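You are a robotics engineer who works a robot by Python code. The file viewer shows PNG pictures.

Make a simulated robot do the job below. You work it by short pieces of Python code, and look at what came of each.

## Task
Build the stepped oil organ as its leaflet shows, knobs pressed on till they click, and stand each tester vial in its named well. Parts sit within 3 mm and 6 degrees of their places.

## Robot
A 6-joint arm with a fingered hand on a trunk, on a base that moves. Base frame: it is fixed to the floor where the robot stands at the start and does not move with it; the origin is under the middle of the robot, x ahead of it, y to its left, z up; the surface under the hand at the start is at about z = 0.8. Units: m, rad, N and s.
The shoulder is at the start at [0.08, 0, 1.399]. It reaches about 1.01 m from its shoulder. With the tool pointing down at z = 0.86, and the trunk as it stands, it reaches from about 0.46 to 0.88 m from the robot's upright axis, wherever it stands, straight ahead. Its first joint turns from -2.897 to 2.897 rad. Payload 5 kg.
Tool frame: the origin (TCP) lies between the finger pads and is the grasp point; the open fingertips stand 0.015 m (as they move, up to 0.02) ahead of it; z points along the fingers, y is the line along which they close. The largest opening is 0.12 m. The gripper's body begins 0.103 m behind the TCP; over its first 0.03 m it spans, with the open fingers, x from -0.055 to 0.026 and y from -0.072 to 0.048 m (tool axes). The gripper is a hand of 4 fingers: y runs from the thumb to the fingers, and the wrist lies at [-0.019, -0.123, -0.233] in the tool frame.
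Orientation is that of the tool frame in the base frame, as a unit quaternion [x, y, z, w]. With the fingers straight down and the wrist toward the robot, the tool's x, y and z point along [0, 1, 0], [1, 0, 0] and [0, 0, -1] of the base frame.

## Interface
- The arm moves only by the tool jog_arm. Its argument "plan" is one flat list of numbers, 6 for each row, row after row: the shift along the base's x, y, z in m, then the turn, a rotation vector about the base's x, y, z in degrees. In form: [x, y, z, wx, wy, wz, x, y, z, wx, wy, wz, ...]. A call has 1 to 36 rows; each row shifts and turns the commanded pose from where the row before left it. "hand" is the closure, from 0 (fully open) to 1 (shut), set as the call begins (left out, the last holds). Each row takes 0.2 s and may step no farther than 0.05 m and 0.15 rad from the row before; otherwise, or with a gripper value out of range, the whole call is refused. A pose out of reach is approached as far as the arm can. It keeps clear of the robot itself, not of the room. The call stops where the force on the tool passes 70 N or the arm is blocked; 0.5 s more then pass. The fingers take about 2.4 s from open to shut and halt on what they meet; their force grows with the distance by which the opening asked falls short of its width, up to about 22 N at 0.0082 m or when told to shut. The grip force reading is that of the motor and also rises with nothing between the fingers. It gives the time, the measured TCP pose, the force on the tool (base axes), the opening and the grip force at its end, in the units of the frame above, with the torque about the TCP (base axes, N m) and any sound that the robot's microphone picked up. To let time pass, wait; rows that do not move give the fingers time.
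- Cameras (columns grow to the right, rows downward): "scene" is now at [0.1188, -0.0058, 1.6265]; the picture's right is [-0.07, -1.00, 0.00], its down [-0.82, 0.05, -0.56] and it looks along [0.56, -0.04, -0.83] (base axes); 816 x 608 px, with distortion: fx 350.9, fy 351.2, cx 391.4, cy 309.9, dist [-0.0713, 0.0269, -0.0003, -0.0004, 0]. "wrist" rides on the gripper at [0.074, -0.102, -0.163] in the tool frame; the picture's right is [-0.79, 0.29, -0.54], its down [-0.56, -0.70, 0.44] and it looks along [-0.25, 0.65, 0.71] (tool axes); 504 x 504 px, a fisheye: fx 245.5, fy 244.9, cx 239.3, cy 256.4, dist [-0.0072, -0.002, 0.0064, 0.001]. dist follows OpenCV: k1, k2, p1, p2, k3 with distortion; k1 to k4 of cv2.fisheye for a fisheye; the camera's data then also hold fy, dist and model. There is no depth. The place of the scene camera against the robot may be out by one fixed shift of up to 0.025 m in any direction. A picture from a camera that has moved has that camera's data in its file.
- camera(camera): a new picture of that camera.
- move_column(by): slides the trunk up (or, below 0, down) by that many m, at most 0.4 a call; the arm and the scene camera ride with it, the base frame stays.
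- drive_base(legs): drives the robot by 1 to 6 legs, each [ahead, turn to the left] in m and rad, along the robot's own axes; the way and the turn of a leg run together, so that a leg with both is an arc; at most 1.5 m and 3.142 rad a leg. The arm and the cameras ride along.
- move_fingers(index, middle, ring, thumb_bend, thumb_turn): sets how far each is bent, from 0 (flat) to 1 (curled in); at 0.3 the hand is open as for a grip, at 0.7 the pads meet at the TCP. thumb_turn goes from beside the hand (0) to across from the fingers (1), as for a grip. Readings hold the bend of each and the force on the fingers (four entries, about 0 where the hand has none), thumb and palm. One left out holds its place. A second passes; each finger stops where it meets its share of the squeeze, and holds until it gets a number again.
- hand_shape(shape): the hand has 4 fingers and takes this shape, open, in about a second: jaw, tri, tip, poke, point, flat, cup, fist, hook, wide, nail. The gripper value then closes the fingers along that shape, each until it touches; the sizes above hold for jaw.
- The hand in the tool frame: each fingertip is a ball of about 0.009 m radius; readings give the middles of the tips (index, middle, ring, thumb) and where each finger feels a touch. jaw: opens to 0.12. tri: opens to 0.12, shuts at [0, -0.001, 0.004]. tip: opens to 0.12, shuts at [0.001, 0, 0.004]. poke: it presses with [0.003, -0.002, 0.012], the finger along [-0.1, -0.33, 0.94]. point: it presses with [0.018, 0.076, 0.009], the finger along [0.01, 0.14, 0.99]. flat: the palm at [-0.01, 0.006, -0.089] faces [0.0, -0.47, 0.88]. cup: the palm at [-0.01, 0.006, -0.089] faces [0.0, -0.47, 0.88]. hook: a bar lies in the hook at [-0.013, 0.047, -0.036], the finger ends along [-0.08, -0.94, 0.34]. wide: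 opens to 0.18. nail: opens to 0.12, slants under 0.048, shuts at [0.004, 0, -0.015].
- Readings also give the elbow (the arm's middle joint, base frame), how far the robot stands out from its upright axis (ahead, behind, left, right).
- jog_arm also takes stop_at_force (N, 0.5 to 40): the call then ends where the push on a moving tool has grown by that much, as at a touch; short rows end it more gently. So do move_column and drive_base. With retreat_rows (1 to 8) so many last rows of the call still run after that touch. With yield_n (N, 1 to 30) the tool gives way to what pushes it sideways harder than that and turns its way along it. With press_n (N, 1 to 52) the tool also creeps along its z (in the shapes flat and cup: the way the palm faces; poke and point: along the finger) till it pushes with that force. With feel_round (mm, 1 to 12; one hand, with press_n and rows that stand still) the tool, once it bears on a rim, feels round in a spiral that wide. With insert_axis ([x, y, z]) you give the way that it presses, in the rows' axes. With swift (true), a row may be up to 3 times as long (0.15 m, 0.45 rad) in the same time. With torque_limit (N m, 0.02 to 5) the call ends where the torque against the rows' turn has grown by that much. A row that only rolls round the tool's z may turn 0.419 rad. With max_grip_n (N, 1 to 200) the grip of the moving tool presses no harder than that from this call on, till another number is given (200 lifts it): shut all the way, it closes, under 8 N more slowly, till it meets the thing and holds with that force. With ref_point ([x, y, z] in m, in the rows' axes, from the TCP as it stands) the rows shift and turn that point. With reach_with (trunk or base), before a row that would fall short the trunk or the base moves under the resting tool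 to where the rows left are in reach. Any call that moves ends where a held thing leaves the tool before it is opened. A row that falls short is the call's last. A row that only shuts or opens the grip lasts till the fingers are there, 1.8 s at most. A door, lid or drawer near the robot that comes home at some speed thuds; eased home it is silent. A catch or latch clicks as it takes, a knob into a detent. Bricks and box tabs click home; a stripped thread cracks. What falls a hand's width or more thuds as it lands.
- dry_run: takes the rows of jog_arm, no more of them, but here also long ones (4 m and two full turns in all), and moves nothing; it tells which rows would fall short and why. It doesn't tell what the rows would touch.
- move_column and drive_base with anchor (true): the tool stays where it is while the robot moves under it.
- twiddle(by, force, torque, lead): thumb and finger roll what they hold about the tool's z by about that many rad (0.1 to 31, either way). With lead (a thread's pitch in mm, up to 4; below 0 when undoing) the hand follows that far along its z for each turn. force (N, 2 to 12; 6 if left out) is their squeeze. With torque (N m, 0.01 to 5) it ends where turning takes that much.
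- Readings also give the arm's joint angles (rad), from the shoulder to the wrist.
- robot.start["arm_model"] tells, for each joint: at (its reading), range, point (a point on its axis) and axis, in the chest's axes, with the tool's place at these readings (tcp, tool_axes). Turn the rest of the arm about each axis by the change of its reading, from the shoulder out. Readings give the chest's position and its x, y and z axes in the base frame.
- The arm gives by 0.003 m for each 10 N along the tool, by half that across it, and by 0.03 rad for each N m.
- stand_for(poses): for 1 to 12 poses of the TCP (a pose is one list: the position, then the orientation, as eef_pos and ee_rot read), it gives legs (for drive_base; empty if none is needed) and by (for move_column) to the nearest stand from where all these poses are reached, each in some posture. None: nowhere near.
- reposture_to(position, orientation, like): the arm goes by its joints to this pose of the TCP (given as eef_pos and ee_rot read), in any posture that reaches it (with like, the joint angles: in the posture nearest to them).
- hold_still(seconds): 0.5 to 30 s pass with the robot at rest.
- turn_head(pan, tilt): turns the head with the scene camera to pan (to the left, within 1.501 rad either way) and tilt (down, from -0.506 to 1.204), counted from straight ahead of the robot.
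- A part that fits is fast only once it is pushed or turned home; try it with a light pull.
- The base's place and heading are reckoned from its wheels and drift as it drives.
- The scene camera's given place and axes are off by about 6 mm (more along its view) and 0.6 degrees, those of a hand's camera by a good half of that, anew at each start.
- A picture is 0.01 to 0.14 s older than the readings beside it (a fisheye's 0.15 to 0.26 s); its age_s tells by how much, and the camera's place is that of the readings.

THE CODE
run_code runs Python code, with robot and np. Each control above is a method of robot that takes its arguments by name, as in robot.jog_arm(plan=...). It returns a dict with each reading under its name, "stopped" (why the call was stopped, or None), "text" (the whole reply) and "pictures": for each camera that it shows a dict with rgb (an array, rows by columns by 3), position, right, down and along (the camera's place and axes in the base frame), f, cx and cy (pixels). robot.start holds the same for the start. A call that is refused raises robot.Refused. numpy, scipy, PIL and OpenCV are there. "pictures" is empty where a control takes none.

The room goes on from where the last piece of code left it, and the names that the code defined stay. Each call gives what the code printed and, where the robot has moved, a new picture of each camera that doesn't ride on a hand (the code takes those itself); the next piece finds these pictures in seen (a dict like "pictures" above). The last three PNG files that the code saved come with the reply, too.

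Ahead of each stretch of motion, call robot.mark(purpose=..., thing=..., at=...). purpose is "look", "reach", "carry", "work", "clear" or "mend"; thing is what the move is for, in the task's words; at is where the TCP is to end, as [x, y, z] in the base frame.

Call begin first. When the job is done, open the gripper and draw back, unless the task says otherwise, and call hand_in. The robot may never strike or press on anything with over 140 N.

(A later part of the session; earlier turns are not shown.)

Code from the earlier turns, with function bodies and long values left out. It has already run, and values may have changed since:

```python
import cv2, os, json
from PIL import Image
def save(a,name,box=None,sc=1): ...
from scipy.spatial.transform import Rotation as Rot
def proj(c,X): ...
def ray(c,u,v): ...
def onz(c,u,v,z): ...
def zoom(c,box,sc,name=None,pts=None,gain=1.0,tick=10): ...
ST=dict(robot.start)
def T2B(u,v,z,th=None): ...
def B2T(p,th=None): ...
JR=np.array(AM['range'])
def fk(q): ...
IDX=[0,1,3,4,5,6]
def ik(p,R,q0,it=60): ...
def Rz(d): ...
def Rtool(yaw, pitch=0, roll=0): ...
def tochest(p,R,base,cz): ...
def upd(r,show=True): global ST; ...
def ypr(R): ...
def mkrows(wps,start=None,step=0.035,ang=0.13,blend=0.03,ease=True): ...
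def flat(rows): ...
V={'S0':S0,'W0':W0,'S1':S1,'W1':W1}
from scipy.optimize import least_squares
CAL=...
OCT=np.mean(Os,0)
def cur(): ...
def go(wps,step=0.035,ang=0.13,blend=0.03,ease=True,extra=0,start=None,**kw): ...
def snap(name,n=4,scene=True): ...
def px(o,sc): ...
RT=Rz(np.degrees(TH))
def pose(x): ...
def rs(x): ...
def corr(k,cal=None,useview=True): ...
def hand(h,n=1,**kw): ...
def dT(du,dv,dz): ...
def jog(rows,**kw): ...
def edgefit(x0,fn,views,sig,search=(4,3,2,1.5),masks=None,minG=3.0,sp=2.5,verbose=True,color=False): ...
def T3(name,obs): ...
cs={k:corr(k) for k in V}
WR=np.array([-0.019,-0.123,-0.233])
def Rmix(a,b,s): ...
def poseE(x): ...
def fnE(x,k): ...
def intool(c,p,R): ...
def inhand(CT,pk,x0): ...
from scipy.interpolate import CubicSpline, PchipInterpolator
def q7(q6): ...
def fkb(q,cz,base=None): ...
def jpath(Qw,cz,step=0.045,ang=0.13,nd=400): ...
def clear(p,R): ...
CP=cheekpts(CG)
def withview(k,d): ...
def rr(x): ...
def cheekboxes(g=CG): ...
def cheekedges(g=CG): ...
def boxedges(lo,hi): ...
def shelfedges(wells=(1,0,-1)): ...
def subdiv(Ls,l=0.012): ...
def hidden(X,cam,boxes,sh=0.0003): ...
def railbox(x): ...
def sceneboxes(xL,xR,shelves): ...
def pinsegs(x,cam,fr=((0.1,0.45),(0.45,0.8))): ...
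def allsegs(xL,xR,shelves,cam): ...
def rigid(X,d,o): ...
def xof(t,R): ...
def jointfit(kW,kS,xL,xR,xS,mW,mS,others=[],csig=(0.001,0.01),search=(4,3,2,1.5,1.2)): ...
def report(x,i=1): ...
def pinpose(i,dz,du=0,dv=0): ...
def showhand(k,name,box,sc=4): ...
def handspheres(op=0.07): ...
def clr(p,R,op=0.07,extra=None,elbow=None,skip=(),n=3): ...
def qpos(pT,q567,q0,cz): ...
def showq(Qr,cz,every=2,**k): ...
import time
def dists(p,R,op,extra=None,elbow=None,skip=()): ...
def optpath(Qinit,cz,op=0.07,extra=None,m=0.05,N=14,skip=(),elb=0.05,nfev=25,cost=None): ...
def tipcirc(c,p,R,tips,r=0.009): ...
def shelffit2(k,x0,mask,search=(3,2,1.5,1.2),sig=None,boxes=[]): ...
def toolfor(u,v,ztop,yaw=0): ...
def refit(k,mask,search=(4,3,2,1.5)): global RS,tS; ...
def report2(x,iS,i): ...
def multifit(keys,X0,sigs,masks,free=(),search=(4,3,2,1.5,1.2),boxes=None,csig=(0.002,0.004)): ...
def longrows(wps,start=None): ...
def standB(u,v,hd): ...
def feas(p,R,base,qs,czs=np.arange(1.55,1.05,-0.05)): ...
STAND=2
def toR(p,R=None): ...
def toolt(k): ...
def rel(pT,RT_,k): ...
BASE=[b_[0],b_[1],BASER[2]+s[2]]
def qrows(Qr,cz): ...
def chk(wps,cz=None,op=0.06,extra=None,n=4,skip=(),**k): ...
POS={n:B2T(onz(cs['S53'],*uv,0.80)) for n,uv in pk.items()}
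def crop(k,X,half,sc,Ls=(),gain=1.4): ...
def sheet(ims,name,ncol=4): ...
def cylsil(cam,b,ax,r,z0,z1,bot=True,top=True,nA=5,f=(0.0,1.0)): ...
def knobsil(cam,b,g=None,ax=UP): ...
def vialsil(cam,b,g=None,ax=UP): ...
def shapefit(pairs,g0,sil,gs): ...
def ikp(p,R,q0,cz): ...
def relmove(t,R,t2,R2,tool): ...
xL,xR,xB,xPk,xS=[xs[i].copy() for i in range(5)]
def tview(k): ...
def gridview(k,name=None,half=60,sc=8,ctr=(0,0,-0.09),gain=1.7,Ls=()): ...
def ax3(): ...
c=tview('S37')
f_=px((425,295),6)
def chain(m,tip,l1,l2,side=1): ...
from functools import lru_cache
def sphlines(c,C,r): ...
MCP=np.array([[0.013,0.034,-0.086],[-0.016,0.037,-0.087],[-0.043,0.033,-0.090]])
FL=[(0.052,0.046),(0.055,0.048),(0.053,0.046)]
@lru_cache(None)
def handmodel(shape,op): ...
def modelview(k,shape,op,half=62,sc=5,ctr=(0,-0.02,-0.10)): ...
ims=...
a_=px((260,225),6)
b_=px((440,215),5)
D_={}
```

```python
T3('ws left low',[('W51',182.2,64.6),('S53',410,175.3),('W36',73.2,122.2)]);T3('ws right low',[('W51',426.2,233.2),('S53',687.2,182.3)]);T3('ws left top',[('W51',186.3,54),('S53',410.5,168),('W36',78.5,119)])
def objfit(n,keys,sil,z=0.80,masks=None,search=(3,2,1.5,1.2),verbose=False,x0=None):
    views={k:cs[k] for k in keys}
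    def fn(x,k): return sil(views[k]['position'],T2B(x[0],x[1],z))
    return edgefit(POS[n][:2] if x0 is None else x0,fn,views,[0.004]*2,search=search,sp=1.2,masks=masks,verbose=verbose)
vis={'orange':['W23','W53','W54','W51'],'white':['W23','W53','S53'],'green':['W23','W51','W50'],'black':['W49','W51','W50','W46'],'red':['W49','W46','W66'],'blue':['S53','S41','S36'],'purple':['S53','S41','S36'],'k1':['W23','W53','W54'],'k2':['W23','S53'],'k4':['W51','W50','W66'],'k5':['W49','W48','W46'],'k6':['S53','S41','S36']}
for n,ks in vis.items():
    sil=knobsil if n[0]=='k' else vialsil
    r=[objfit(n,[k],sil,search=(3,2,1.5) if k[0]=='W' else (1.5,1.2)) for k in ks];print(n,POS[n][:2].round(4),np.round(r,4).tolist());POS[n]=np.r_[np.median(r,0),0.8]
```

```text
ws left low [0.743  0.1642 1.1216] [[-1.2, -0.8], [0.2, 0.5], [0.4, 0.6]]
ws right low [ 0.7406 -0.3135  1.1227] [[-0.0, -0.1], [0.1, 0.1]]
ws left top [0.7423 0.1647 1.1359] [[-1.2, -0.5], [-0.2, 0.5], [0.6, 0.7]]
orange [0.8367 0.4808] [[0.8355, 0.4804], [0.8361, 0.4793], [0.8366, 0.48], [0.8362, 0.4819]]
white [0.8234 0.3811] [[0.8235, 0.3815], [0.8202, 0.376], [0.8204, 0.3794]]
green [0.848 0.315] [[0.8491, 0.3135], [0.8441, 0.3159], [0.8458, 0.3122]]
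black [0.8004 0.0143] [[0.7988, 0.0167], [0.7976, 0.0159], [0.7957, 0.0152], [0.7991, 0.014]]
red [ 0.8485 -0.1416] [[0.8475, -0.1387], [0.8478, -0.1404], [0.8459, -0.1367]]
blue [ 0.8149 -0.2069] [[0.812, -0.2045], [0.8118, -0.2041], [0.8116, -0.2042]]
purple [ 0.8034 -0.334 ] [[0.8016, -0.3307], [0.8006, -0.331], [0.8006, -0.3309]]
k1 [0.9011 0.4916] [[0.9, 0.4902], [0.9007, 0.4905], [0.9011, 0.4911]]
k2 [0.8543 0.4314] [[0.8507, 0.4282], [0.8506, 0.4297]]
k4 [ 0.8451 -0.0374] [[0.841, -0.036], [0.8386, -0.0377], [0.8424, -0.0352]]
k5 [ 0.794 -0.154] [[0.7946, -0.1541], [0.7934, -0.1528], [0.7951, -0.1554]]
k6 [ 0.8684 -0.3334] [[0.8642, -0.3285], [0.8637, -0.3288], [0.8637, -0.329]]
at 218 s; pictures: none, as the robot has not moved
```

```python
BOX={'table':([0.503,-0.39,0.6],[0.947,0.824,0.80]),'wall':([0.947,-2,0],[1.5,2,3]),'lwall':([-1,0.83,0],[1.5,2,3]),'wshelf':([0.741,-0.315,1.118],[0.95,0.166,1.137]),'leaf':([0.755,-0.30,1.135],[0.95,0.14,1.5]),
 'base':([0.53,-0.338,0],[0.742,-0.045,0.822]),'shB':([0.550,-0.328,0.858],[0.601,-0.055,0.877]),'shP':([0.609,-0.328,0.898],[0.660,-0.055,0.917]),'shY':([0.668,-0.328,0.938],[0.719,-0.055,0.957]),
 'rack':([0.665,0.078,0],[0.80,0.18,0.83]),'cups':([0.545,0.32,0],[0.62,0.72,0.84]),'board':([0.665,0.355,0],[0.77,0.70,0.83]),'stand':([0.70,0.275,0],[0.79,0.335,0.825])}
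for s_,v in(('L',-0.0727),('R',-0.3103)):
    for i,(u0,z1) in enumerate(((0.545,0.8585),(0.604,0.8985),(0.663,0.9385))): BOX['ch%s%d'%(s_,i+1)]=([u0,v-0.0055,0],[0.723,v+0.0055,z1])
CYL={n:(*POS[n][:2],0.0120,0.866) for n in['yellow','orange','green','purple','teal','black','red','blue','white']}
CYL.update({n:(*POS[n][:2],0.009,0.817) for n in['k1','k2','k3','k4','k5','k6']})
for n,(p_,h) in D_.items(): CYL[n]=(p_[0]-0.002,p_[1]+0.001,0.0145 if n[0]=='b' else 0.012,0.886 if n[0]=='b' else 0.833)
CYL['pk1']=(0.760,0.313,0.016,0.928);CYL['pk2']=(0.724,0.298,0.016,0.922);CYL['c4']=(0.805,0.676,0.012,0.833);CYL['c5']=(0.805,0.610,0.012,0.833)
PIN={}
for s_,xx in(('L',xL),('R',xR)):
    t,R=pose(xx)
    for i in(1,2,3): P=B2T(t+R@CP['p%dt'%i]);PIN[s_+str(i)]=P;CYL['pin'+s_+str(i)]=(P[0],P[1],0.004,P[2]+0.001)
print({k:v.round(4).tolist() for k,v in PIN.items()})
class World:
    def __init__(s,skip=()):
        s.bn=[k for k in BOX if k not in skip];s.B=np.array([BOX[k] for k in s.bn],float);s.cn=[k for k in CYL if k not in skip];s.C=np.array([CYL[k] for k in s.cn],float);s.names=s.bn+s.cn
    def d(s,X,r):
        T=X@RTm;e=np.maximum(s.B[:,0,None,:]-T,T-s.B[:,1,None,:])
        db=np.sqrt((np.maximum(e,0)**2).sum(2))+np.minimum(e.max(2),0)
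        a=np.hypot(T[None,:,0]-s.C[:,0,None],T[None,:,1]-s.C[:,1,None])-s.C[:,2,None];b=T[None,:,2]-s.C[:,3,None]
        dc=np.hypot(np.maximum(a,0),np.maximum(b,0))+np.minimum(np.maximum(a,b),0)
        return np.vstack([db,dc])-r
RTm=RT.copy()
FR=np.array([0.15,0.3,0.45,0.6,0.8,1]);FRr=np.array([0.042,0.044,0.047,0.052,0.058,0.062])
def body(p,R,shape,op,elbow=None,extra=None):
    C,r=handmodel(shape,op);X=C@R.T+p
    if elbow is not None:
        w=p+R@WR;X=np.vstack([X,w+(elbow-w)*FR[:,None]]);r=np.r_[r,FRr]
    if extra is not None: X=np.vstack([X,extra[0]@R.T+p]);r=np.r_[r,extra[1]]
    return X,r
def clear2(Wd,p,R,shape,op,elbow=None,extra=None,floor=(),n=3):
    X,r=body(p,R,shape,op,elbow,extra);D=Wd.d(X,r)
    for f in floor:
        C=handmodel(shape,op)[0];tipi=np.where(C[:,2]>-0.022)[0];D[Wd.names.index(f),tipi]+=0.03
    m=D.min(1);o=np.argsort(m)[:n];return m.min(),' '.join('%s %.0f(%d)'%(Wd.names[i],m[i]*1000,D[i].argmin()) for i in o)
def ikq(p,R,cz,q0=None):
    pc_,Rc=tochest(p,R,BASE,cz);w=pc_+Rc@WR
    if q0 is None:
        az=np.arctan2(w[1],w[0]-0.08);yaw=np.arctan2(Rc[1,1],Rc[0,1]);dy=(yaw-az+np.pi)%(2*np.pi)-np.pi
        q0=[-az,0.5,0,1.1,0.5*np.sin(dy),-1.2,-dy]
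    q,e=ik(pc_,Rc,q0,25);return q,e
def okq(q,e): return e<1e-3 and q[3]>0.35 and abs(q[5])<1.95 and fk(q)[2][3][0]>0.03
def gripR(yaw,roll,pitch=0): return Rtool(yaw,pitch,roll)
def searchgrip(P,shape,op,skip,floor,czs,yaws,rolls,pitches=(0,),gp=np.array([0,-0.0005,0.004]),top=4):
    Wd=World(skip);res=[]
    for yaw in yaws:
        for roll in rolls:
          for pitch in pitches:
            R=gripR(yaw,roll,pitch);p=P-R@gp
            m,_=clear2(Wd,p,R,shape,op,floor=floor)
            if m>0.0: res.append((m,yaw,roll,pitch))
    res.sort(reverse=True);out=[]
    for m,yaw,roll,pitch in res[:40]:
        R=gripR(yaw,roll,pitch);p=P-R@gp;good=[]
        for cz in czs:
            q,e=ikq(p,R,cz)
            if okq(q,e):
                mm,s=clear2(Wd,p,R,shape,op,fkb(q,cz)[2][3],floor=floor);good.append((mm,cz,s))
        if good:
            b=max(good);out.append((b[0],yaw,roll,pitch,[(g[1],round(g[0]*1000)) for g in good],b[2]))
        if len(out)>=top*3: break
    out.sort(key=lambda a:-a[0])
    for o in out[:top]: print('   yaw',o[1],'roll',o[2],'pitch',o[3],o[4],o[5])
    return out
for n in['k1','k2','k3','k4','k5','k6']:
    print(n,POS[n][:2].round(3));searchgrip(T2B(*POS[n][:2],0.8105),'tip',0.03,(n,),('table',),(1.2,1.3,1.4),range(-170,171,10),range(-30,31,10))
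```

```text
{'L1': [0.575, -0.0726, 0.8859], 'L2': [0.6338, -0.073, 0.9259], 'L3': [0.6926, -0.0733, 0.9659], 'R1': [0.5766, -0.3092, 0.8852], 'R2': [0.6354, -0.3101, 0.9252], 'R3': [0.6942, -0.311, 0.9652]}
k1 [0.901 0.49 ]
   yaw 100 roll -20 pitch 0 [(1.2, 17), (1.3, 17)] wall 17(22) orange 23(35) table 25(3)
   yaw 110 roll -20 pitch 0 [(1.2, 17)] orange 17(7) wall 17(50) table 25(3)
   yaw 90 roll -20 pitch 0 [(1.2, 11), (1.3, 11)] wall 11(22) orange 20(33) table 25(3)
   yaw 100 roll -30 pitch 0 [(1.2, 9), (1.3, 9)] pk1 9(51) orange 12(35) table 22(3)
k2 [0.851 0.429]
   yaw 10 roll -10 pitch 0 [(1.2, 22), (1.3, 22), (1.4, 22)] white 22(19) orange 24(32) table 27(3)
   yaw 20 roll -10 pitch 0 [(1.2, 19), (1.3, 19), (1.4, 19)] white 19(29) orange 25(6) k1 27(2)
   yaw 0 roll -10 pitch 0 [(1.2, 17), (1.3, 17), (1.4, 17)] orange 17(32) white 19(19) table 27(3)
   yaw 20 roll -20 pitch 0 [(1.2, 17), (1.3, 17), (1.4, 17)] orange 17(7) white 21(27) k1 23(3)
k3 [0.645 0.23 ]
   yaw -110 roll 20 pitch 0 [(1.4, 24)] table 24(22) rack 28(1) teal 32(27)
   yaw 90 roll -30 pitch 0 [(1.2, 22), (1.3, 22), (1.4, 22)] table 22(3) rack 23(28) teal 28(21)
   yaw 80 roll -30 pitch 0 [(1.2, 22), (1.3, 22), (1.4, 22)] table 22(3) teal 23(22) rack 27(27)
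   yaw -100 roll 20 pitch 0 [(1.4, 21)] rack 21(2) table 24(22) c1 35(31)
k4 [ 0.841 -0.036]
   yaw -80 roll 0 pitch 0 [(1.2, 13), (1.3, 13), (1.4, 13)] black 13(31) c3 14(22) wshelf 17(56)
   yaw -90 roll 0 pitch 0 [(1.2, 9), (1.3, 9), (1.4, -4)] c3 9(22) wall 12(51) bRed 18(33)
   yaw -70 roll -10 pitch 0 [(1.2, 9), (1.3, 9), (1.4, -2)] bRed 9(35) black 13(31) wshelf 24(50)
   yaw -30 roll 10 pitch 0 [(1.2, 8), (1.3, 8), (1.4, 8)] black 8(31) shY 9(48) bRed 9(1)
k5 [ 0.795 -0.154]
   yaw -120 roll 10 pitch 0 [(1.2, 10), (1.3, 10)] base 10(22) shY 11(43) blue 17(2)
   yaw -130 roll 10 pitch 0 [(1.2, 10), (1.3, 10)] base 10(22) red 11(31) shY 16(40)
   yaw -120 roll 0 pitch 0 [(1.2, 9), (1.3, 0)] red 9(32) blue 9(5) wall 13(51)
   yaw -110 roll 10 pitch 0 [(1.2, 5), (1.3, 5), (1.4, 5)] shY 5(43) blue 10(4) base 10(22)
k6 [ 0.864 -0.329]
   yaw -20 roll -30 pitch 0 [(1.2, 18)] wall 18(8) purple 18(29) table 22(3)
   yaw -10 roll -30 pitch 0 [(1.2, 12)] purple 12(29) table 22(3) wall 23(4)
at 218 s; pictures: none, as the robot has not moved
```

```python
SHZ={'1':0.8765,'2':0.9165,'3':0.9565};SHN={'1':'shB','2':'shP','3':'shY'}
for pn in['L1','R1','L2','R2','L3','R3']:
    for roll in((-10,0,10,20) if pn[1]!='3' else (-30,-20,0)):
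        print(pn,'roll',roll,end='');searchgrip(T2B(*PIN[pn][:2],SHZ[pn[1]]+0.0105+0.005),'tip',0.03,('pin'+pn,),(SHN[pn[1]],'ch'+pn),(1.2,1.3,1.4),range(-140,61,10),(roll,),top=1)
sheet([crop('W23',T2B(*POS['k2'][:2],0.807),18,12),crop('W23',T2B(*POS['k1'][:2],0.807),18,12),crop('W62',T2B(*POS['k3'][:2],0.807),18,12),crop('W60',T2B(*POS['k3'][:2],0.807),18,12),crop('W66',T2B(*PIN['L3'])-[0,0,0.004],18,12),crop('W36',T2B(*PIN['L1'])-[0,0,0.004],18,12)],'a.png',3)
```

```text
L1 roll -10   yaw -100 roll -10 pitch 0 [(1.4, 17)] shP 17(29) chL2 22(27) shB 32(3)
L1 roll 0   yaw -100 roll 0 pitch 0 [(1.4, 21)] shP 21(28) chL2 22(27) shB 33(3)
L1 roll 10   yaw -90 roll 10 pitch 0 [(1.3, 23), (1.4, 23)] shP 23(2) chL2 25(0) shB 33(3)
L1 roll 20   yaw -90 roll 20 pitch 0 [(1.3, 24), (1.4, 24)] shP 24(0) chL2 25(0) shB 33(13)
R1 roll -10   yaw -80 roll -10 pitch 0 [(1.2, 16), (1.3, 16), (1.4, 16)] shP 16(3) chR2 19(0) shB 36(0)
R1 roll 0   yaw -90 roll 0 pitch 0 [(1.2, 20), (1.3, 20), (1.4, 20)] shP 20(29) chR2 23(0) shB 36(0)
R1 roll 10   yaw -90 roll 10 pitch 0 [(1.2, 23), (1.3, 23), (1.4, 23)] chR2 23(0) shP 23(0) shB 36(0)
R1 roll 20   yaw -90 roll 20 pitch 0 [(1.2, 23), (1.3, 23), (1.4, 23)] chR2 23(0) shP 23(0) shB 36(12)
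L2 roll -10   yaw -90 roll -10 pitch 0 [(1.4, 8)] wshelf 8(51) shY 13(4) chL3 25(0)
L2 roll 0   yaw -90 roll 0 pitch 0 [(1.4, 15)] wshelf 15(51) shY 19(3) chL3 25(0)
L2 roll 10   yaw -90 roll 10 pitch 0 [(1.3, 23), (1.4, 23)] shY 23(2) chL3 25(0) shP 33(3)
L2 roll 20   yaw -90 roll 20 pitch 0 [(1.3, 25), (1.4, 25)] shY 25(0) chL3 25(0) shP 33(13)
R2 roll -10   yaw -80 roll -10 pitch 0 [(1.2, 15), (1.3, 15), (1.4, 15)] wshelf 15(51) shY 17(3) chR3 20(0)
R2 roll 0   yaw -80 roll 0 pitch 0 [(1.2, 19), (1.3, 19), (1.4, 19)] shY 19(1) chR3 20(0) wshelf 33(51)
R2 roll 10   yaw -90 roll 10 pitch 0 [(1.2, 23), (1.3, 23), (1.4, 23)] chR3 23(0) shY 24(0) shP 36(0)
R2 roll 20   yaw -90 roll 20 pitch 0 [(1.2, 23), (1.3, 23), (1.4, 23)] chR3 23(0) shY 24(0) shP 36(12)
L3 roll -30   yaw 60 roll -30 pitch 0 [(1.3, 35), (1.4, 35)] shY 35(0) wshelf 43(37) shP 50(27)
L3 roll -20   yaw 60 roll -20 pitch 0 [(1.4, 31)] wshelf 31(37) shY 35(0) shP 50(27)
L3 roll 0   yaw 0 roll 0 pitch 0 [(1.3, 33), (1.4, 33)] wshelf 33(36) shY 35(0) pinL2 46(27)
R3 roll -30   yaw 20 roll -30 pitch 0 [(1.2, 28), (1.3, 28), (1.4, 28)] shY 28(3) wshelf 29(37) shP 48(27)
R3 roll -20   yaw 60 roll -20 pitch 0 [(1.2, 30), (1.3, 30), (1.4, 30)] shY 30(3) wshelf 30(37) shP 51(27)
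R3 roll 0   yaw 0 roll 0 pitch 0 [(1.2, 33), (1.3, 33), (1.4, 33)] wshelf 33(38) shY 35(0) pinR2 47(27)
at 218 s; pictures: a.png
```

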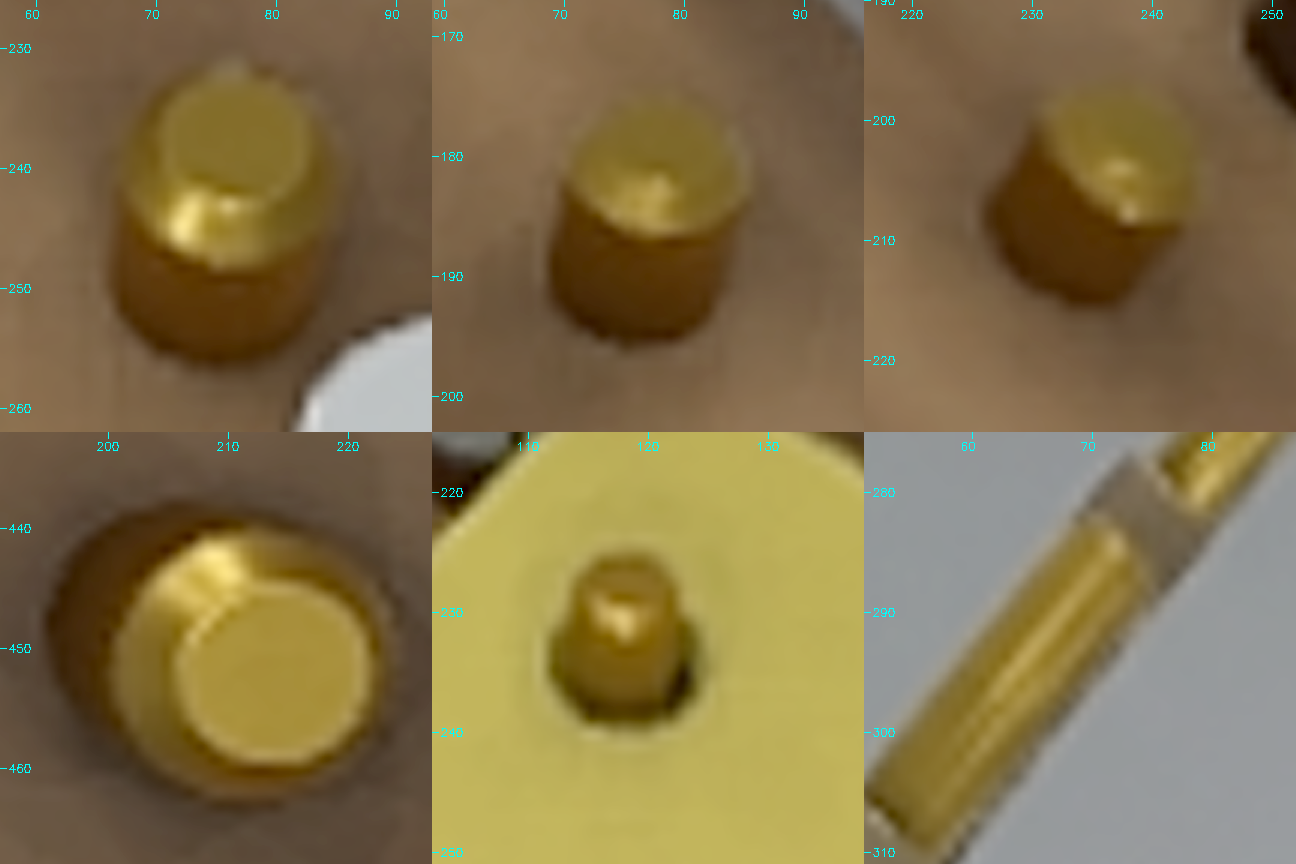

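```python
def fkq(q6,cz): 
    p,R,pts=fkb(q7(q6),cz);return p,R,pts[3]
def dvec(Wd,q6,cz,shape,op,extra=None):
    p,R,el=fkq(q6,cz);X,r=body(p,R,shape,op,el,extra);return p,R,el,Wd.d(X,r)
def plan2(Qinit,cz,Wd,shape,op,extra=None,m=0.03,N=14,ramp=0.008,elb=0.05,nfev=30,cost=None,verbose=True):
    Qinit=np.array(Qinit);s=np.r_[0,np.cumsum(np.linalg.norm(np.diff(Qinit,axis=0),axis=1)+1e-6)]
    Q=PchipInterpolator(s,Qinit)(np.linspace(0,s[-1],N+2));qa,qb=Q[0],Q[-1]
    def ev(q):
        p,R,el,D=dvec(Wd,q,cz,shape,op,extra);return p,R,el,D.min(1)
    ea,eb=ev(qa),ev(qb);da,db,pa,pb=ea[3],eb[3],ea[0],eb[0];nb=len(da);hd=np.array([np.cos(BASE[2]),np.sin(BASE[2])]);mid=JR[IDX].mean(1);hw=np.diff(JR[IDX],axis=1)[:,0]/2-0.07
    mid=mid.copy();hw=hw.copy();mid[2]+=0.12;hw[2]-=0.12
    def node(q,i):
        p,R,el,d=ev(q);ka=np.linalg.norm(p-pa)+0.1*np.linalg.norm(q-qa);kb=np.linalg.norm(p-pb)+0.1*np.linalg.norm(q-qb)
        mm=np.minimum(m,np.minimum(da+0.35*ka,db+0.35*kb));v=np.maximum(mm-d,0)
        return p,np.r_[v*30+v*v*1500,max(elb-(el[:2]-BASE[:2])@hd,0)*40,np.maximum(np.abs(q-mid)-hw,0)*20,[cost(p,R)] if cost else []]
    def assemble(Qa,P,Rs):
        return np.r_[((Qa[2:]-2*Qa[1:-1]+Qa[:-2])*2).ravel(),(np.diff(Qa,axis=0)*0.6).ravel(),((P[2:]-2*P[1:-1]+P[:-2])*8).ravel(),(np.diff(P,axis=0)*5).ravel(),np.ravel(Rs)]
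    def rr(x):
        Qa=np.vstack([qa,x.reshape(N,6),qb]);E=[node(q,i) for i,q in enumerate(Qa[1:-1])]
        return assemble(Qa,np.array([pa]+[e[0] for e in E]+[pb]),[e[1] for e in E])
    def jac(x):
        Qa=np.vstack([qa,x.reshape(N,6),qb]);E=[node(q,i) for i,q in enumerate(Qa[1:-1])];P=np.array([pa]+[e[0] for e in E]+[pb]);Rs=np.array([e[1] for e in E]);r0=assemble(Qa,P,Rs);J=np.zeros((len(r0),6*N));h=1e-4
        for i in range(N):
            for j in range(6):
                Q2=Qa.copy();Q2[i+1,j]+=h;p,r=node(Q2[i+1],i);P2=P.copy();P2[i+1]=p;R2=Rs.copy();R2[i]=r;J[:,6*i+j]=(assemble(Q2,P2,R2)-r0)/h
        return J
    t0=time.time();f=least_squares(rr,Q[1:-1].ravel(),jac=jac,max_nfev=nfev,ftol=1e-3)
    if verbose: print('opt %.1fs'%(time.time()-t0),round(f.cost,3))
    return np.vstack([qa,f.x.reshape(N,6),qb])
def timeq(Qw,cz,Wd,shape,op,extra=None,step=0.045,ang=0.146,nd=160,k=0.9,smin=0.007,ease=(0.5,0.35),verbose=True):
    Qw=np.array(Qw);s=np.r_[0,np.cumsum(np.linalg.norm(np.diff(Qw,axis=0),axis=1)+1e-6)];sp=PchipInterpolator(s,Qw);ss=np.linspace(0,s[-1],nd);Qd=sp(ss)
    E=[dvec(Wd,q,cz,shape,op,extra) for q in Qd];dm=np.array([e[3].min() for e in E]);st=np.clip(dm*k,smin,step)
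    c=[max(np.linalg.norm(E[i+1][0]-E[i][0])/st[i],Rot.from_matrix(E[i+1][1]@E[i][1].T).magnitude()/min(ang,max(st[i]*9,0.05))) for i in range(nd-1)]
    c=np.r_[0,np.cumsum(c)];n=max(3,int(np.ceil(c[-1]+1.5)));wt=np.ones(n);wt[0]=ease[0];wt[-1]=ease[1];wt[-2]=0.7
    cc=np.r_[0,np.cumsum(wt)]/wt.sum()*c[-1];Qr=sp(np.interp(cc,c,ss))
    if verbose:
        M=np.array([e[3].min(1) for e in E]);o=np.argsort(M.min(0))[:6]
        print('rows',n,'len %.2f'%sum(np.linalg.norm(E[i+1][0]-E[i][0]) for i in range(nd-1)),' '.join('%s %.0f@%d%%(%d)'%(Wd.names[i],M[:,i].min()*1000,M[:,i].argmin()*100/(nd-1),E[M[:,i].argmin()][3][i].argmin()) for i in o),'q6',Qd[:,4].min().round(2),'q4',Qd[:,2].min().round(2))
    return Qr
def runq(Qr,cz,**kw):
    rows=qrows(Qr,cz);parts=[rows] if len(rows)<=36 else [rows[:len(rows)//2],rows[len(rows)//2:]]
    for rws in parts:
        d=robot.dry_run(plan=flat(rws))
        if 'every row is in reach' not in d['text']: print(d['text']);return False
        upd(robot.jog_arm(plan=flat(rws),**kw))
        if ST['stopped']: return False
    return True
def qnow(): return np.array(ST['joint angles'])[IDX]
def cznow(): return ST['chest position'][2]
GP=np.array([0.0005,-0.0005,0.004])
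def qat(P,R,cz,q0=None):
    q,e=ikq(P-R@GP,R,cz,None if q0 is None else q7(q0))
    if e>1e-3: print('IK short',e)
    return q[IDX]
CZ=cznow()
for cz in(1.55,1.45,1.40):
    print(cz);searchgrip(T2B(*POS['k3'][:2],0.8105),'tip',0.03,('k3',),('table',),(cz,),range(-110,-30,10),(10,),top=2)
    searchgrip(T2B(*PIN['L1'][:2],0.892),'tip',0.03,('pinL1',),('shB','chL1'),(cz,),range(-110,-60,10),(10,),top=1)
    searchgrip(T2B(*POS['k2'][:2],0.8105),'tip',0.03,('k2',),('table',),(cz,),range(-10,40,5),(-5,0,5),top=2)
    searchgrip(T2B(*PIN['L2'][:2],0.932),'tip',0.03,('pinL2',),('shP','chL2'),(cz,),range(-110,-60,10),(-5,0),top=2)
```

```text
1.55
   yaw -110 roll 10 pitch 0 [(1.55, 25)] rack 25(2) table 29(3) teal 32(27)
   yaw -100 roll 10 pitch 0 [(1.55, 18)] rack 18(2) table 29(3) teal 36(27)
   yaw -90 roll 10 pitch 0 [(1.55, 23)] shP 23(2) chL2 25(0) shB 33(3)
   yaw -90 roll 0 pitch 0 [(1.55, 15)] wshelf 15(51) shY 19(3) chL3 25(0)
   yaw -80 roll 0 pitch 0 [(1.55, 12)] shY 12(3) chL3 21(0) shP 33(3)
1.45
   yaw -110 roll 10 pitch 0 [(1.45, 25)] rack 25(2) table 29(3) teal 32(27)
   yaw -100 roll 10 pitch 0 [(1.45, 18)] rack 18(2) table 29(3) teal 36(27)
   yaw -90 roll 10 pitch 0 [(1.45, 23)] shP 23(2) chL2 25(0) shB 33(3)
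   yaw 15 roll -5 pitch 0 [(1.45, 20)] white 20(29) table 28(3) k1 30(2)
   yaw 10 roll -5 pitch 0 [(1.45, 19)] white 19(18) table 28(3) orange 29(32)
   yaw -90 roll 0 pitch 0 [(1.45, 15)] wshelf 15(51) shY 19(3) chL3 25(0)
   yaw -80 roll 0 pitch 0 [(1.45, 12)] shY 12(3) chL3 21(0) shP 33(3)
1.4
   yaw -100 roll 10 pitch 0 [(1.4, 18)] rack 18(2) table 29(3) teal 36(27)
   yaw -90 roll 10 pitch 0 [(1.4, 12)] rack 12(2) table 29(3) c1 38(30)
   yaw -90 roll 10 pitch 0 [(1.4, 23)] shP 23(2) chL2 25(0) shB 33(3)
   yaw 15 roll -5 pitch 0 [(1.4, 20)] white 20(29) table 28(3) k1 30(2)
   yaw 10 roll -5 pitch 0 [(1.4, 19)] white 19(18) table 28(3) orange 29(32)
   yaw -90 roll 0 pitch 0 [(1.4, 15)] wshelf 15(51) shY 19(3) chL3 25(0)
   yaw -80 roll 0 pitch 0 [(1.4, 12)] shY 12(3) chL3 21(0) shP 33(3)
at 218 s; pictures: none, as the robot has not moved
```

```python
Wd=World();Rk=gripR(-110,10);Pk=T2B(*POS['k3'][:2],0.8105)
p,R=cur();pw=toR(T2B(0.615,-0.08,1.005),Rtool(-25,0,6))
robot.mark(purpose='clear',thing='yellow shelf',at=[round(float(a),3) for a in pw[0]])
wp=[(p+dT(-0.002,0,0.026),R),(p+dT(-0.03,0.02,0.045),R),pw]
rows=mkrows(wp,step=0.025,blend=0.012);pp,RR=p,R;s=CAL['stand'][STAND];Rs=Rz(np.degrees(s[2]))
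for r in rows:
    pp=pp+r[:3];RR=Rot.from_rotvec(r[3:],degrees=True).as_matrix()@RR;print(clear2(Wd,Rs@pp+[s[0],s[1],0],Rs@RR,'jaw',0.062)[1])
print(clear2(Wd,T2B(0.615,-0.08,1.005),Rtool(-25,0,6),'tip',0.12)[1])
hand(0.485,n=3)
go(wp,step=0.025,blend=0.012)
robot.mark(purpose='reach',thing='brass knob',at=[round(float(a),3) for a in toR(Pk)])
upd(robot.hand_shape(shape='tip'));CZ=cznow()
qh=qat(Pk+[0,0,0.03],Rk,CZ)
Qo=plan2([qnow(),qat(T2B(0.62,0.10,0.95),gripR(-70,8),CZ),qh],CZ,Wd,'tip',0.07,m=0.035);Qr=timeq(Qo,CZ,Wd,'tip',0.06)
```

```text
shY 8(27) wshelf 35(38) shP 41(27)
shY 15(9) wshelf 26(35) leaf 48(35)
shY 25(9) wshelf 30(35) leaf 51(35)
shY 29(9) wshelf 41(35) leaf 61(35)
shY 30(9) pinL3 52(0) wshelf 53(35)
shY 31(9) pinL3 42(0) chL3 61(0)
shY 35(9) pinL3 40(0) chL3 56(0)
shY 37(0) pinL3 41(0) chL3 55(0)
shY 34(0) pinL3 38(0) chL3 59(0)
t 220.1 stop None | T [ 0.6964 -0.1815  0.9562] ypr [0.8 1.3 5.2] F [-0.2, 0.6, 0.1] Tq [-0.03, -0.01, 0.04] w 0.0614 g 0.0 cz 1.551 q [0.909, 0.572, 0.0, 0.99, 0.539, -1.222, -0.908]
    {'mean force': [-0.28, 0.03, -0.2], "joints allow a turn about the tool's z of": [2.094, -0.524]}
   now [ 0.6962 -0.1817  0.9554] [0.68 1.29 5.19] ff [0.0, 0.0, 0.0, 0.1, 0.0, 0.0] tips [[0.0081, 0.0405, 0.0048], [-0.0141, 0.0396, 0.0054], [-0.036, 0.0393, -0.0002], [0.0, -0.04, 0.0035]] bend [0.49, 0.49, 0.5, 0.51, 1.0]
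t 222.2 stop None | T [ 0.6152 -0.0743  1.0072] ypr [-24.4   0.1   6.2] F [0.3, 0.2, 0.0] Tq [0.01, 0.03, -0.02] w 0.0618 g 0.1 cz 1.551 q [0.815, 0.108, 0.0, 1.827, 0.271, -1.34, -0.25]
    {"joints allow a turn about the tool's z of": [1.745, -1.745]}
   now [ 0.6148 -0.077   1.0074] [-24.52   0.12   5.94] err mm [ 1.3 -0.9  2.4] rows 8
t 223.1 stop None | T [ 0.6149 -0.0739  1.0075] ypr [-24.2   0.2   6.2] F [-0.8, 0.8, -0.8] Tq [0.0, 0.01, 0.01] w 0.1088 g 0.1 cz 1.551 q [0.815, 0.108, 0.0, 1.827, 0.271, -1.344, -0.251]
opt 1.2s 0.235
rows 14 len 0.36 rack 27@100%(0) k3 29@100%(0) table 30@100%(0) wshelf 33@61%(51) teal 34@92%(27) stand 37@100%(27) q6 -1.75 q4 1.11
at 223 s; pictures: scene
```

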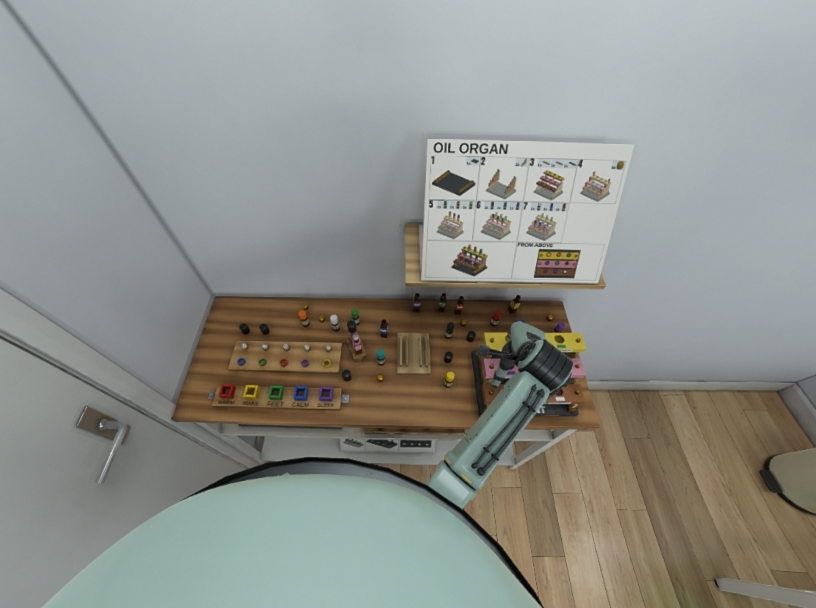

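```python
snap('67')
runq(Qr,CZ,hand=0.74)
snap('68',scene=False);cs['W68']=corr('W68')
def handmask(k,shape,op,grow=0.002):
    p,R=toolt(k);c=intool(cs[k],p,R);C,r=handmodel(shape,op);m=np.zeros((504,504),np.uint8)
    for w,rr in zip(C,r):
        if w[2]<-0.15: continue
        P=np.array([a for a,b in sphlines(c,[w],[rr+grow])]);cv2.fillPoly(m,[proj(c,P).astype(np.int32)],1)
    cv2.fillPoly(m,[np.array([(300,188),(504,200),(504,450),(405,410),(340,315)])],1)
    return m>0
def findobj(n,k,sil,shape,z=0.80,search=(5,3,2,1.5,1.2),name='a.png',half=45,zc=0.01,x0=None):
    op=round(V[k]['st']['gripper_width'],3);m=handmask(k,shape,op,0.001)
    xy=objfit(n,[k],sil,z=z,masks={k:m},search=search,verbose=True,x0=x0);P=T2B(*xy,z);p,R=toolt(k)
    print(n,xy.round(4),'was',POS[n][:2].round(4),'tool',B2T(p).round(4))
    im=crop(k,P+[0,0,zc],half,8,sil(cs[k]['position'],P)+tipcirc(cs[k],p,R,V[k]['st']['fingertips'][::3]),gain=1.5);Image.fromarray(im).save(name);return xy
xy=findobj('k3','W68',knobsil,'tip');print(ST['fingertips']);save(V['W68']['rgb'],'w.png',sc=2)
```

```text
t 230.9 stop None | T [0.64   0.2316 0.846 ] ypr [-109.6   -0.4   10.2] F [0.4, 0.5, -0.2] Tq [0.0, 0.02, -0.01] w 0.0308 g 0.0 cz 1.551 q [-0.251, 0.274, 0.0, 1.115, -0.599, -1.696, 2.328]
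    {"joints allow a turn about the tool's z of": [0.873, -4.887]}
edgefit n 28 med 0.19 inl 0.93
k3 [0.6434 0.2283] was [0.645 0.23 ] tool [0.643  0.2271 0.8456]
[[0.0005, 0.024, 0.0058], [-0.0108, -0.0048, -0.0552], [-0.033, -0.0085, -0.065], [0.0006, -0.0255, 0.0033]]
at 231 s; pictures: scene, a.png, w.png
```

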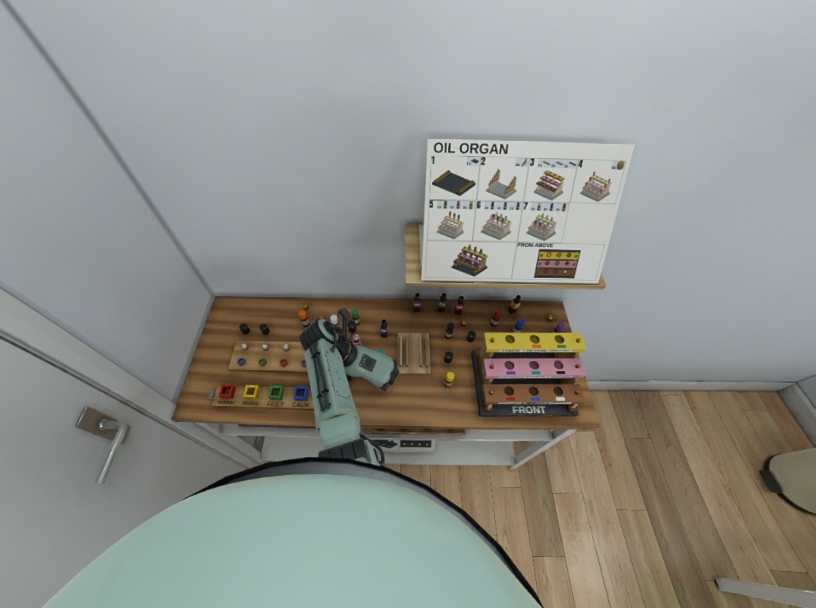

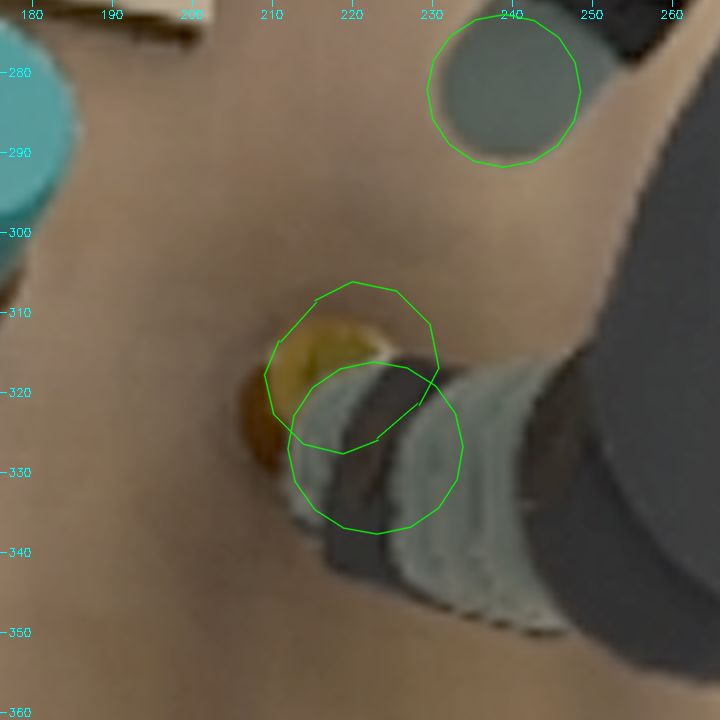

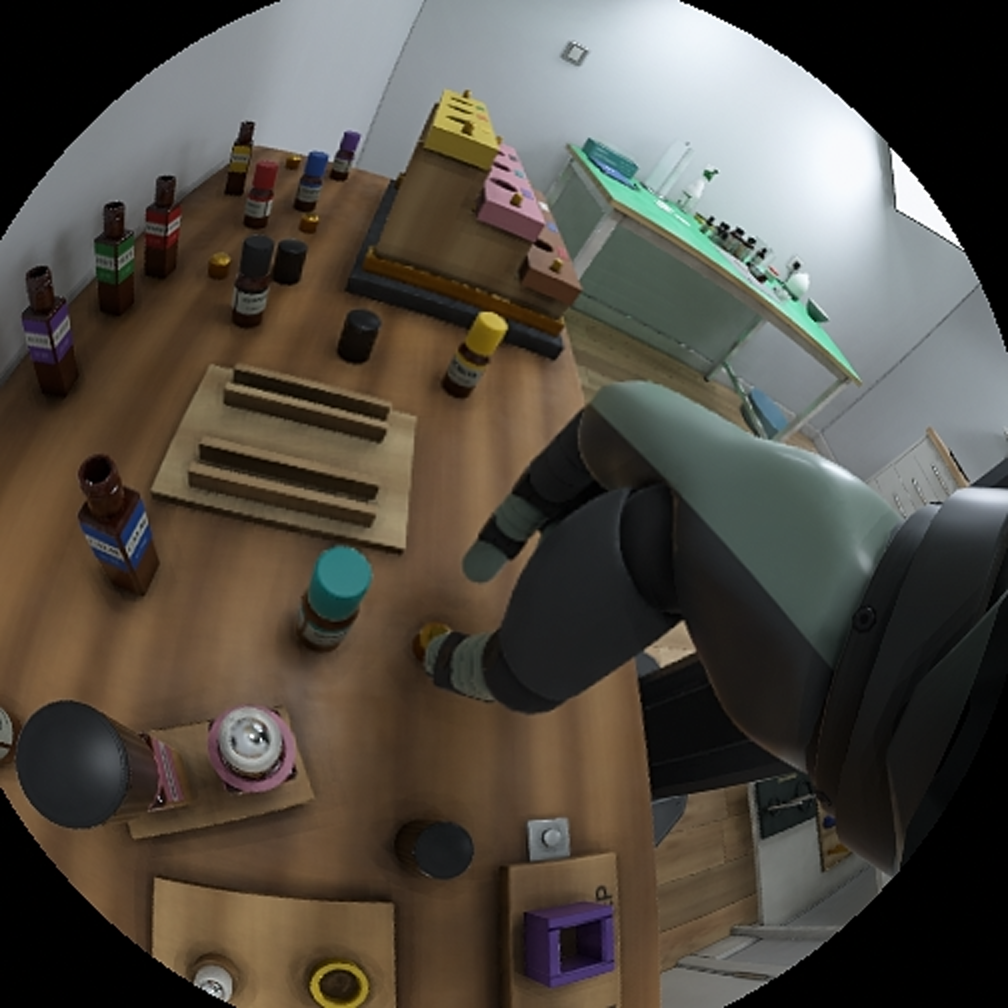

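```python
def outline(c,Ls,sp=1.0):
    P=[];Nn=[]
    for a,b in Ls:
        q=proj(c,np.array([a,b]));L=np.linalg.norm(q[1]-q[0]);n=max(1,int(round(L/sp)));t=(np.arange(n)+0.5)/n;tg=(q[1]-q[0])/max(L,1e-6)
        P.append(q[0]+t[:,None]*(q[1]-q[0]));Nn.append(np.tile([-tg[1],tg[0]],(n,1)))
    return np.vstack(P),np.vstack(Nn)
def gridfit(k,mk,x0,mask,rng=0.007,st=0.0005,cap=0.5):
    # mk(x)-> segments; x 2-vector
    c=cs[k];img=np.log(c['rgb'].astype(np.float32)+12);P,Nn=outline(c,mk(x0));m0=P.mean(0)
    J=np.array([(outline(c,mk(x0+d))[0].mean(0)*0+proj(c,np.array(mk(x0+d)).reshape(-1,3).mean(0))-proj(c,np.array(mk(x0)).reshape(-1,3).mean(0)))/0.001 for d in(np.array([0.001,0]),np.array([0,0.001]))])
    g=np.arange(-rng,rng+1e-9,st);D=np.array([(a,b) for a in g for b in g]);G=(P[None]+(D@J)[:,None,:])
    A=(G+0.9*Nn).astype(np.float32);B=(G-0.9*Nn).astype(np.float32)
    df=np.linalg.norm(cv2.remap(img,A[...,0],A[...,1],cv2.INTER_LINEAR)-cv2.remap(img,B[...,0],B[...,1],cv2.INTER_LINEAR),axis=2)
    ok=~mask[np.clip(G[...,1].round().astype(int),0,mask.shape[0]-1),np.clip(G[...,0].round().astype(int),0,mask.shape[1]-1)]
    sc=(np.minimum(df,cap)*ok).sum(1)/(ok.sum(1)+0.25*len(P));i=sc.argmax();return x0+D[i],sc[i],ok[i].mean()
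def findobj(n,k,sil,shape,z=0.80,name='a.png',half=45,zc=0.01,x0=None,rng=0.007,show=True):
    op=round(V[k]['st']['gripper_width'],3);m=handmask(k,shape,op,0.001);x0=POS[n][:2] if x0 is None else x0
    xg,sc,fr=gridfit(k,lambda x:sil(cs[k]['position'],T2B(x[0],x[1],z)),x0,m,rng)
    xy=objfit(n,[k],sil,z=z,masks={k:m},search=(1.5,1.2),verbose=False,x0=xg);P=T2B(*xy,z);p,R=toolt(k)
    print(n,xy.round(4),'grid',xg.round(4),'score %.2f vis %.2f'%(sc,fr),'was',np.round(x0,4),'tool',B2T(p).round(4))
    im=crop(k,P+[0,0,zc],half,6,sil(cs[k]['position'],P)+tipcirc(cs[k],p,R,V[k]['st']['fingertips'][::3]),gain=1.5)
    if show: Image.fromarray(im).save(name)
    return xy
xy=findobj('k3','W68',knobsil,'tip');findobj('teal','W68',vialsil,'tip',name='b.png',zc=0.03);findobj('yellow','W68',vialsil,'tip',show=False)
```

```text
k3 [0.6472 0.2332] grid [0.6475 0.233 ] score 0.28 vis 0.60 was [0.645 0.23 ] tool [0.643  0.2271 0.8456]
teal [0.7013 0.2324] grid [0.7015 0.232 ] score 0.38 vis 1.00 was [0.701 0.23 ] tool [0.643  0.2271 0.8456]
yellow [0.6313 0.0327] grid [0.631 0.031] score 0.36 vis 1.00 was [0.632  0.0305] tool [0.643  0.2271 0.8456]
at 231 s; pictures: a.png, b.png
```

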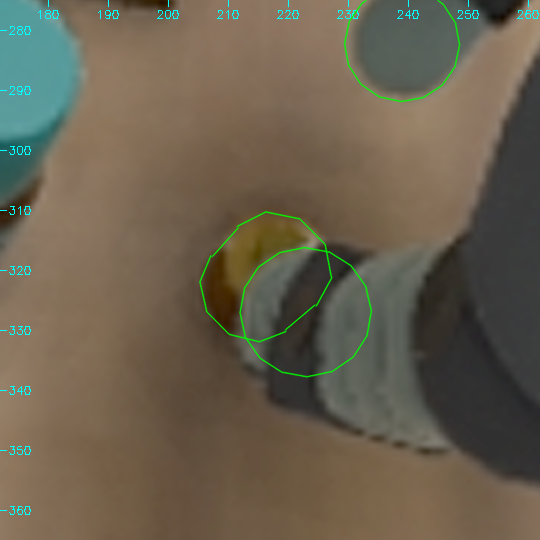

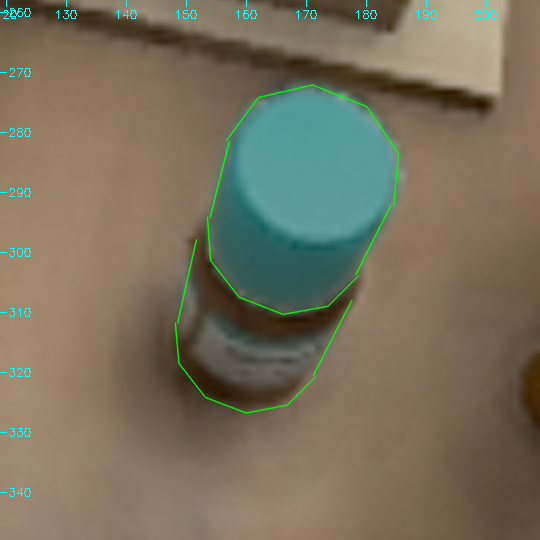

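```python
GP=np.array([0.0005,-0.0007,0.0044])
def gripR(yaw,roll,pitch=-4): return Rtool(yaw,0,roll)@Rot.from_euler('x',pitch,degrees=True).as_matrix() if 0 else Rtool(yaw,0,0)@Rot.from_euler('x',pitch,degrees=True).as_matrix()@Rot.from_euler('y',roll,degrees=True).as_matrix()
Rk=gripR(-110,10);tp=np.array([[0.0007,0.016,0.0055],[0.0003,-0.017,0.0032]]);print((tp@Rk.T)[:,2],ypr(Rk))
def togrip(P,R,k): return rel(P-R@GP,R,k)
P=T2B(0.6468,0.2332,0.8108)
wp=[togrip(P+[0,0,0.016],Rk,'W68'),togrip(P,Rk,'W68')]
go(wp,step=0.009,blend=0.004)
snap('69',scene=False);cs['W69']=corr('W69');xy=findobj('k3','W69',knobsil,'tip',x0=np.array([0.6468,0.2332]),rng=0.005)
def gripoff(xy,k,z):
    p,R=toolt(k);ft=np.array(V[k]['st']['fingertips']);mid=p+R@GP;d=T2B(*xy,z)-mid;print('offset table mm',(B2T(d)*1000).round(1),'tool',(R.T@d*1000).round(1),'eef z',V[k]['st']['eef_pos'][2]);return B2T(d)
d=gripoff(xy,'W69',0.8108)
```

```text
[-0.0042 -0.0043] [-109.2953   -4.0615    9.9754]
t 232.3 stop None | T [0.6423 0.2385 0.8161] ypr [-108.6   -3.6   10.1] F [0.1, -0.5, 5.4] Tq [0.08, -0.03, -0.02] w 0.0314 g 0.1 cz 1.5529 q [-0.284, 0.361, 0.0, 0.866, -0.625, -1.616, 2.429]
    {'touch': [None, None, None, [-0.0084, -0.0269, 0.0134]], "joints allow a turn about the tool's z of": [0.698, -1.92]}
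   now [0.6411 0.2387 0.8173] [-108.7    -3.64   10.08] err mm [-0.2 -0.2  2.4] rows 5
k3 [0.6442 0.2291] grid [0.6443 0.2292] score 0.35 vis 0.99 was [0.6468 0.2332] tool [0.6453 0.233  0.8175]
offset table mm [-2.5 -4.  -2.5] tool [-1.5  4.4  2.5] eef z 0.8161
at 232 s; pictures: scene, a.png
```

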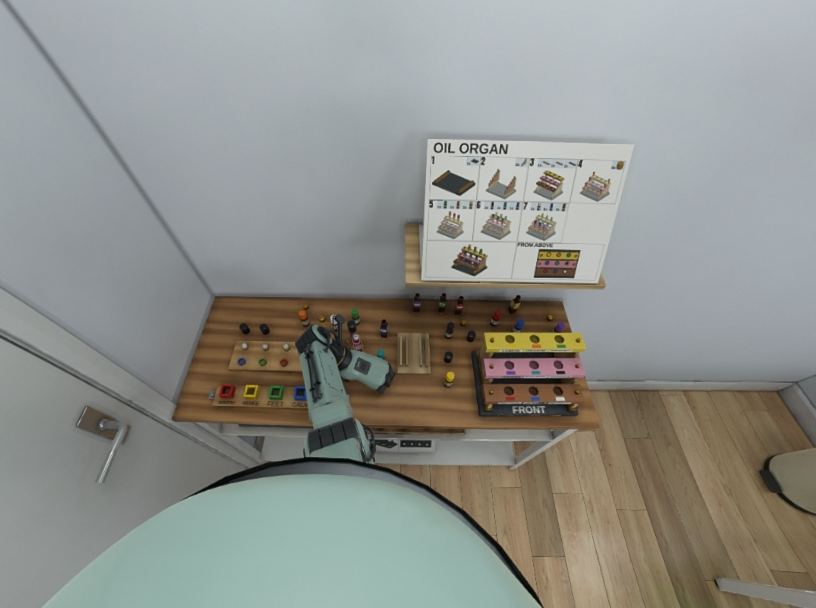

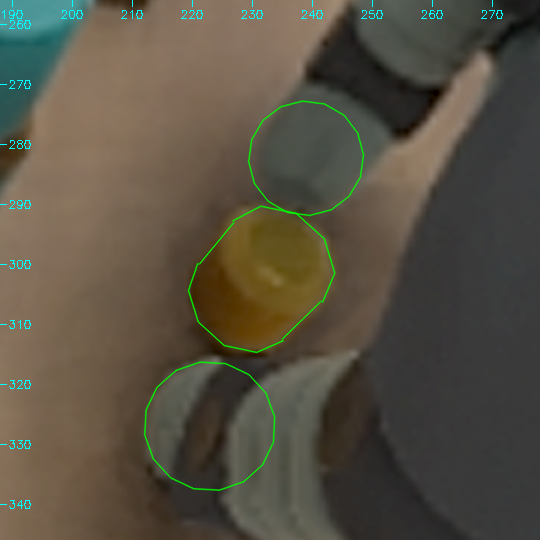

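```python
p,R=toolt('W69');dd=B2T(R@np.array([-0.0009,0.0035,0]));dd[2]=0
jog([[0,0,0.002],list(dd)])
hand(1.0,n=4,max_grip_n=12)
snap('70',scene=False);cs['W70']=corr('W70');xy=findobj('k3','W70',knobsil,'tip',x0=xy,rng=0.005);d=gripoff(xy,'W70',0.8108)
```

```text
t 233.1 stop None | T [0.6414 0.2361 0.8179] ypr [-108.6   -3.6    9.9] F [0.3, 0.4, 2.3] Tq [0.08, -0.02, 0.0] w 0.0313 g 0.1 cz 1.5535 q [-0.279, 0.351, 0.0, 0.888, -0.627, -1.621, 2.417]
    {'touch': [None, None, None, [-0.0069, -0.029, 0.015]], "joints allow a turn about the tool's z of": [0.698, -1.92]}
   now [0.6416 0.2367 0.8178] [-108.65   -3.55    9.93] moved [ 0.5 -2.   0.5] F_T [0.2 0.4 2.3] ff [0.0, 0.1, 0.0, 0.1, 1.3, 0.1]
t 235.4 stop None | T [0.6413 0.2358 0.8175] ypr [-108.6   -3.8   10. ] F [0.0, -0.3, -0.2] Tq [0.01, -0.02, -0.02] w 0.0152 g 11.9 cz 1.5536 q [-0.281, 0.353, 0.0, 0.883, -0.628, -1.621, 2.421]
    {'mean force': [0.0, 0.21, 0.33], 'touch': [[0.0004, 0.0094, 0.0044], None, None, [0.0014, -0.0087, 0.0035]], "joints allow a turn about the tool's z of": [0.698, -1.92]}
   now [0.6406 0.2364 0.8163] [-108.67   -3.63    9.92] ff [9.2, 0.1, 0.1, 0.1, 9.3, 0.1] tips [[0.0022, 0.0159, 0.0041], [-0.0099, -0.0044, -0.0687], [-0.0331, -0.0066, -0.0758], [0.0001, -0.0169, 0.0031]] bend [0.66, 1.0, 1.0, 0.65, 1.0]
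k3 [0.647  0.2323] grid [0.6467 0.2326] score 0.26 vis 0.38 was [0.6442 0.2291] tool [0.6448 0.2307 0.8165]
offset table mm [ 0.9  1.6 -1.4] tool [ 0.1 -1.9  1.3] eef z 0.8175
at 235 s; pictures: scene, a.png
```

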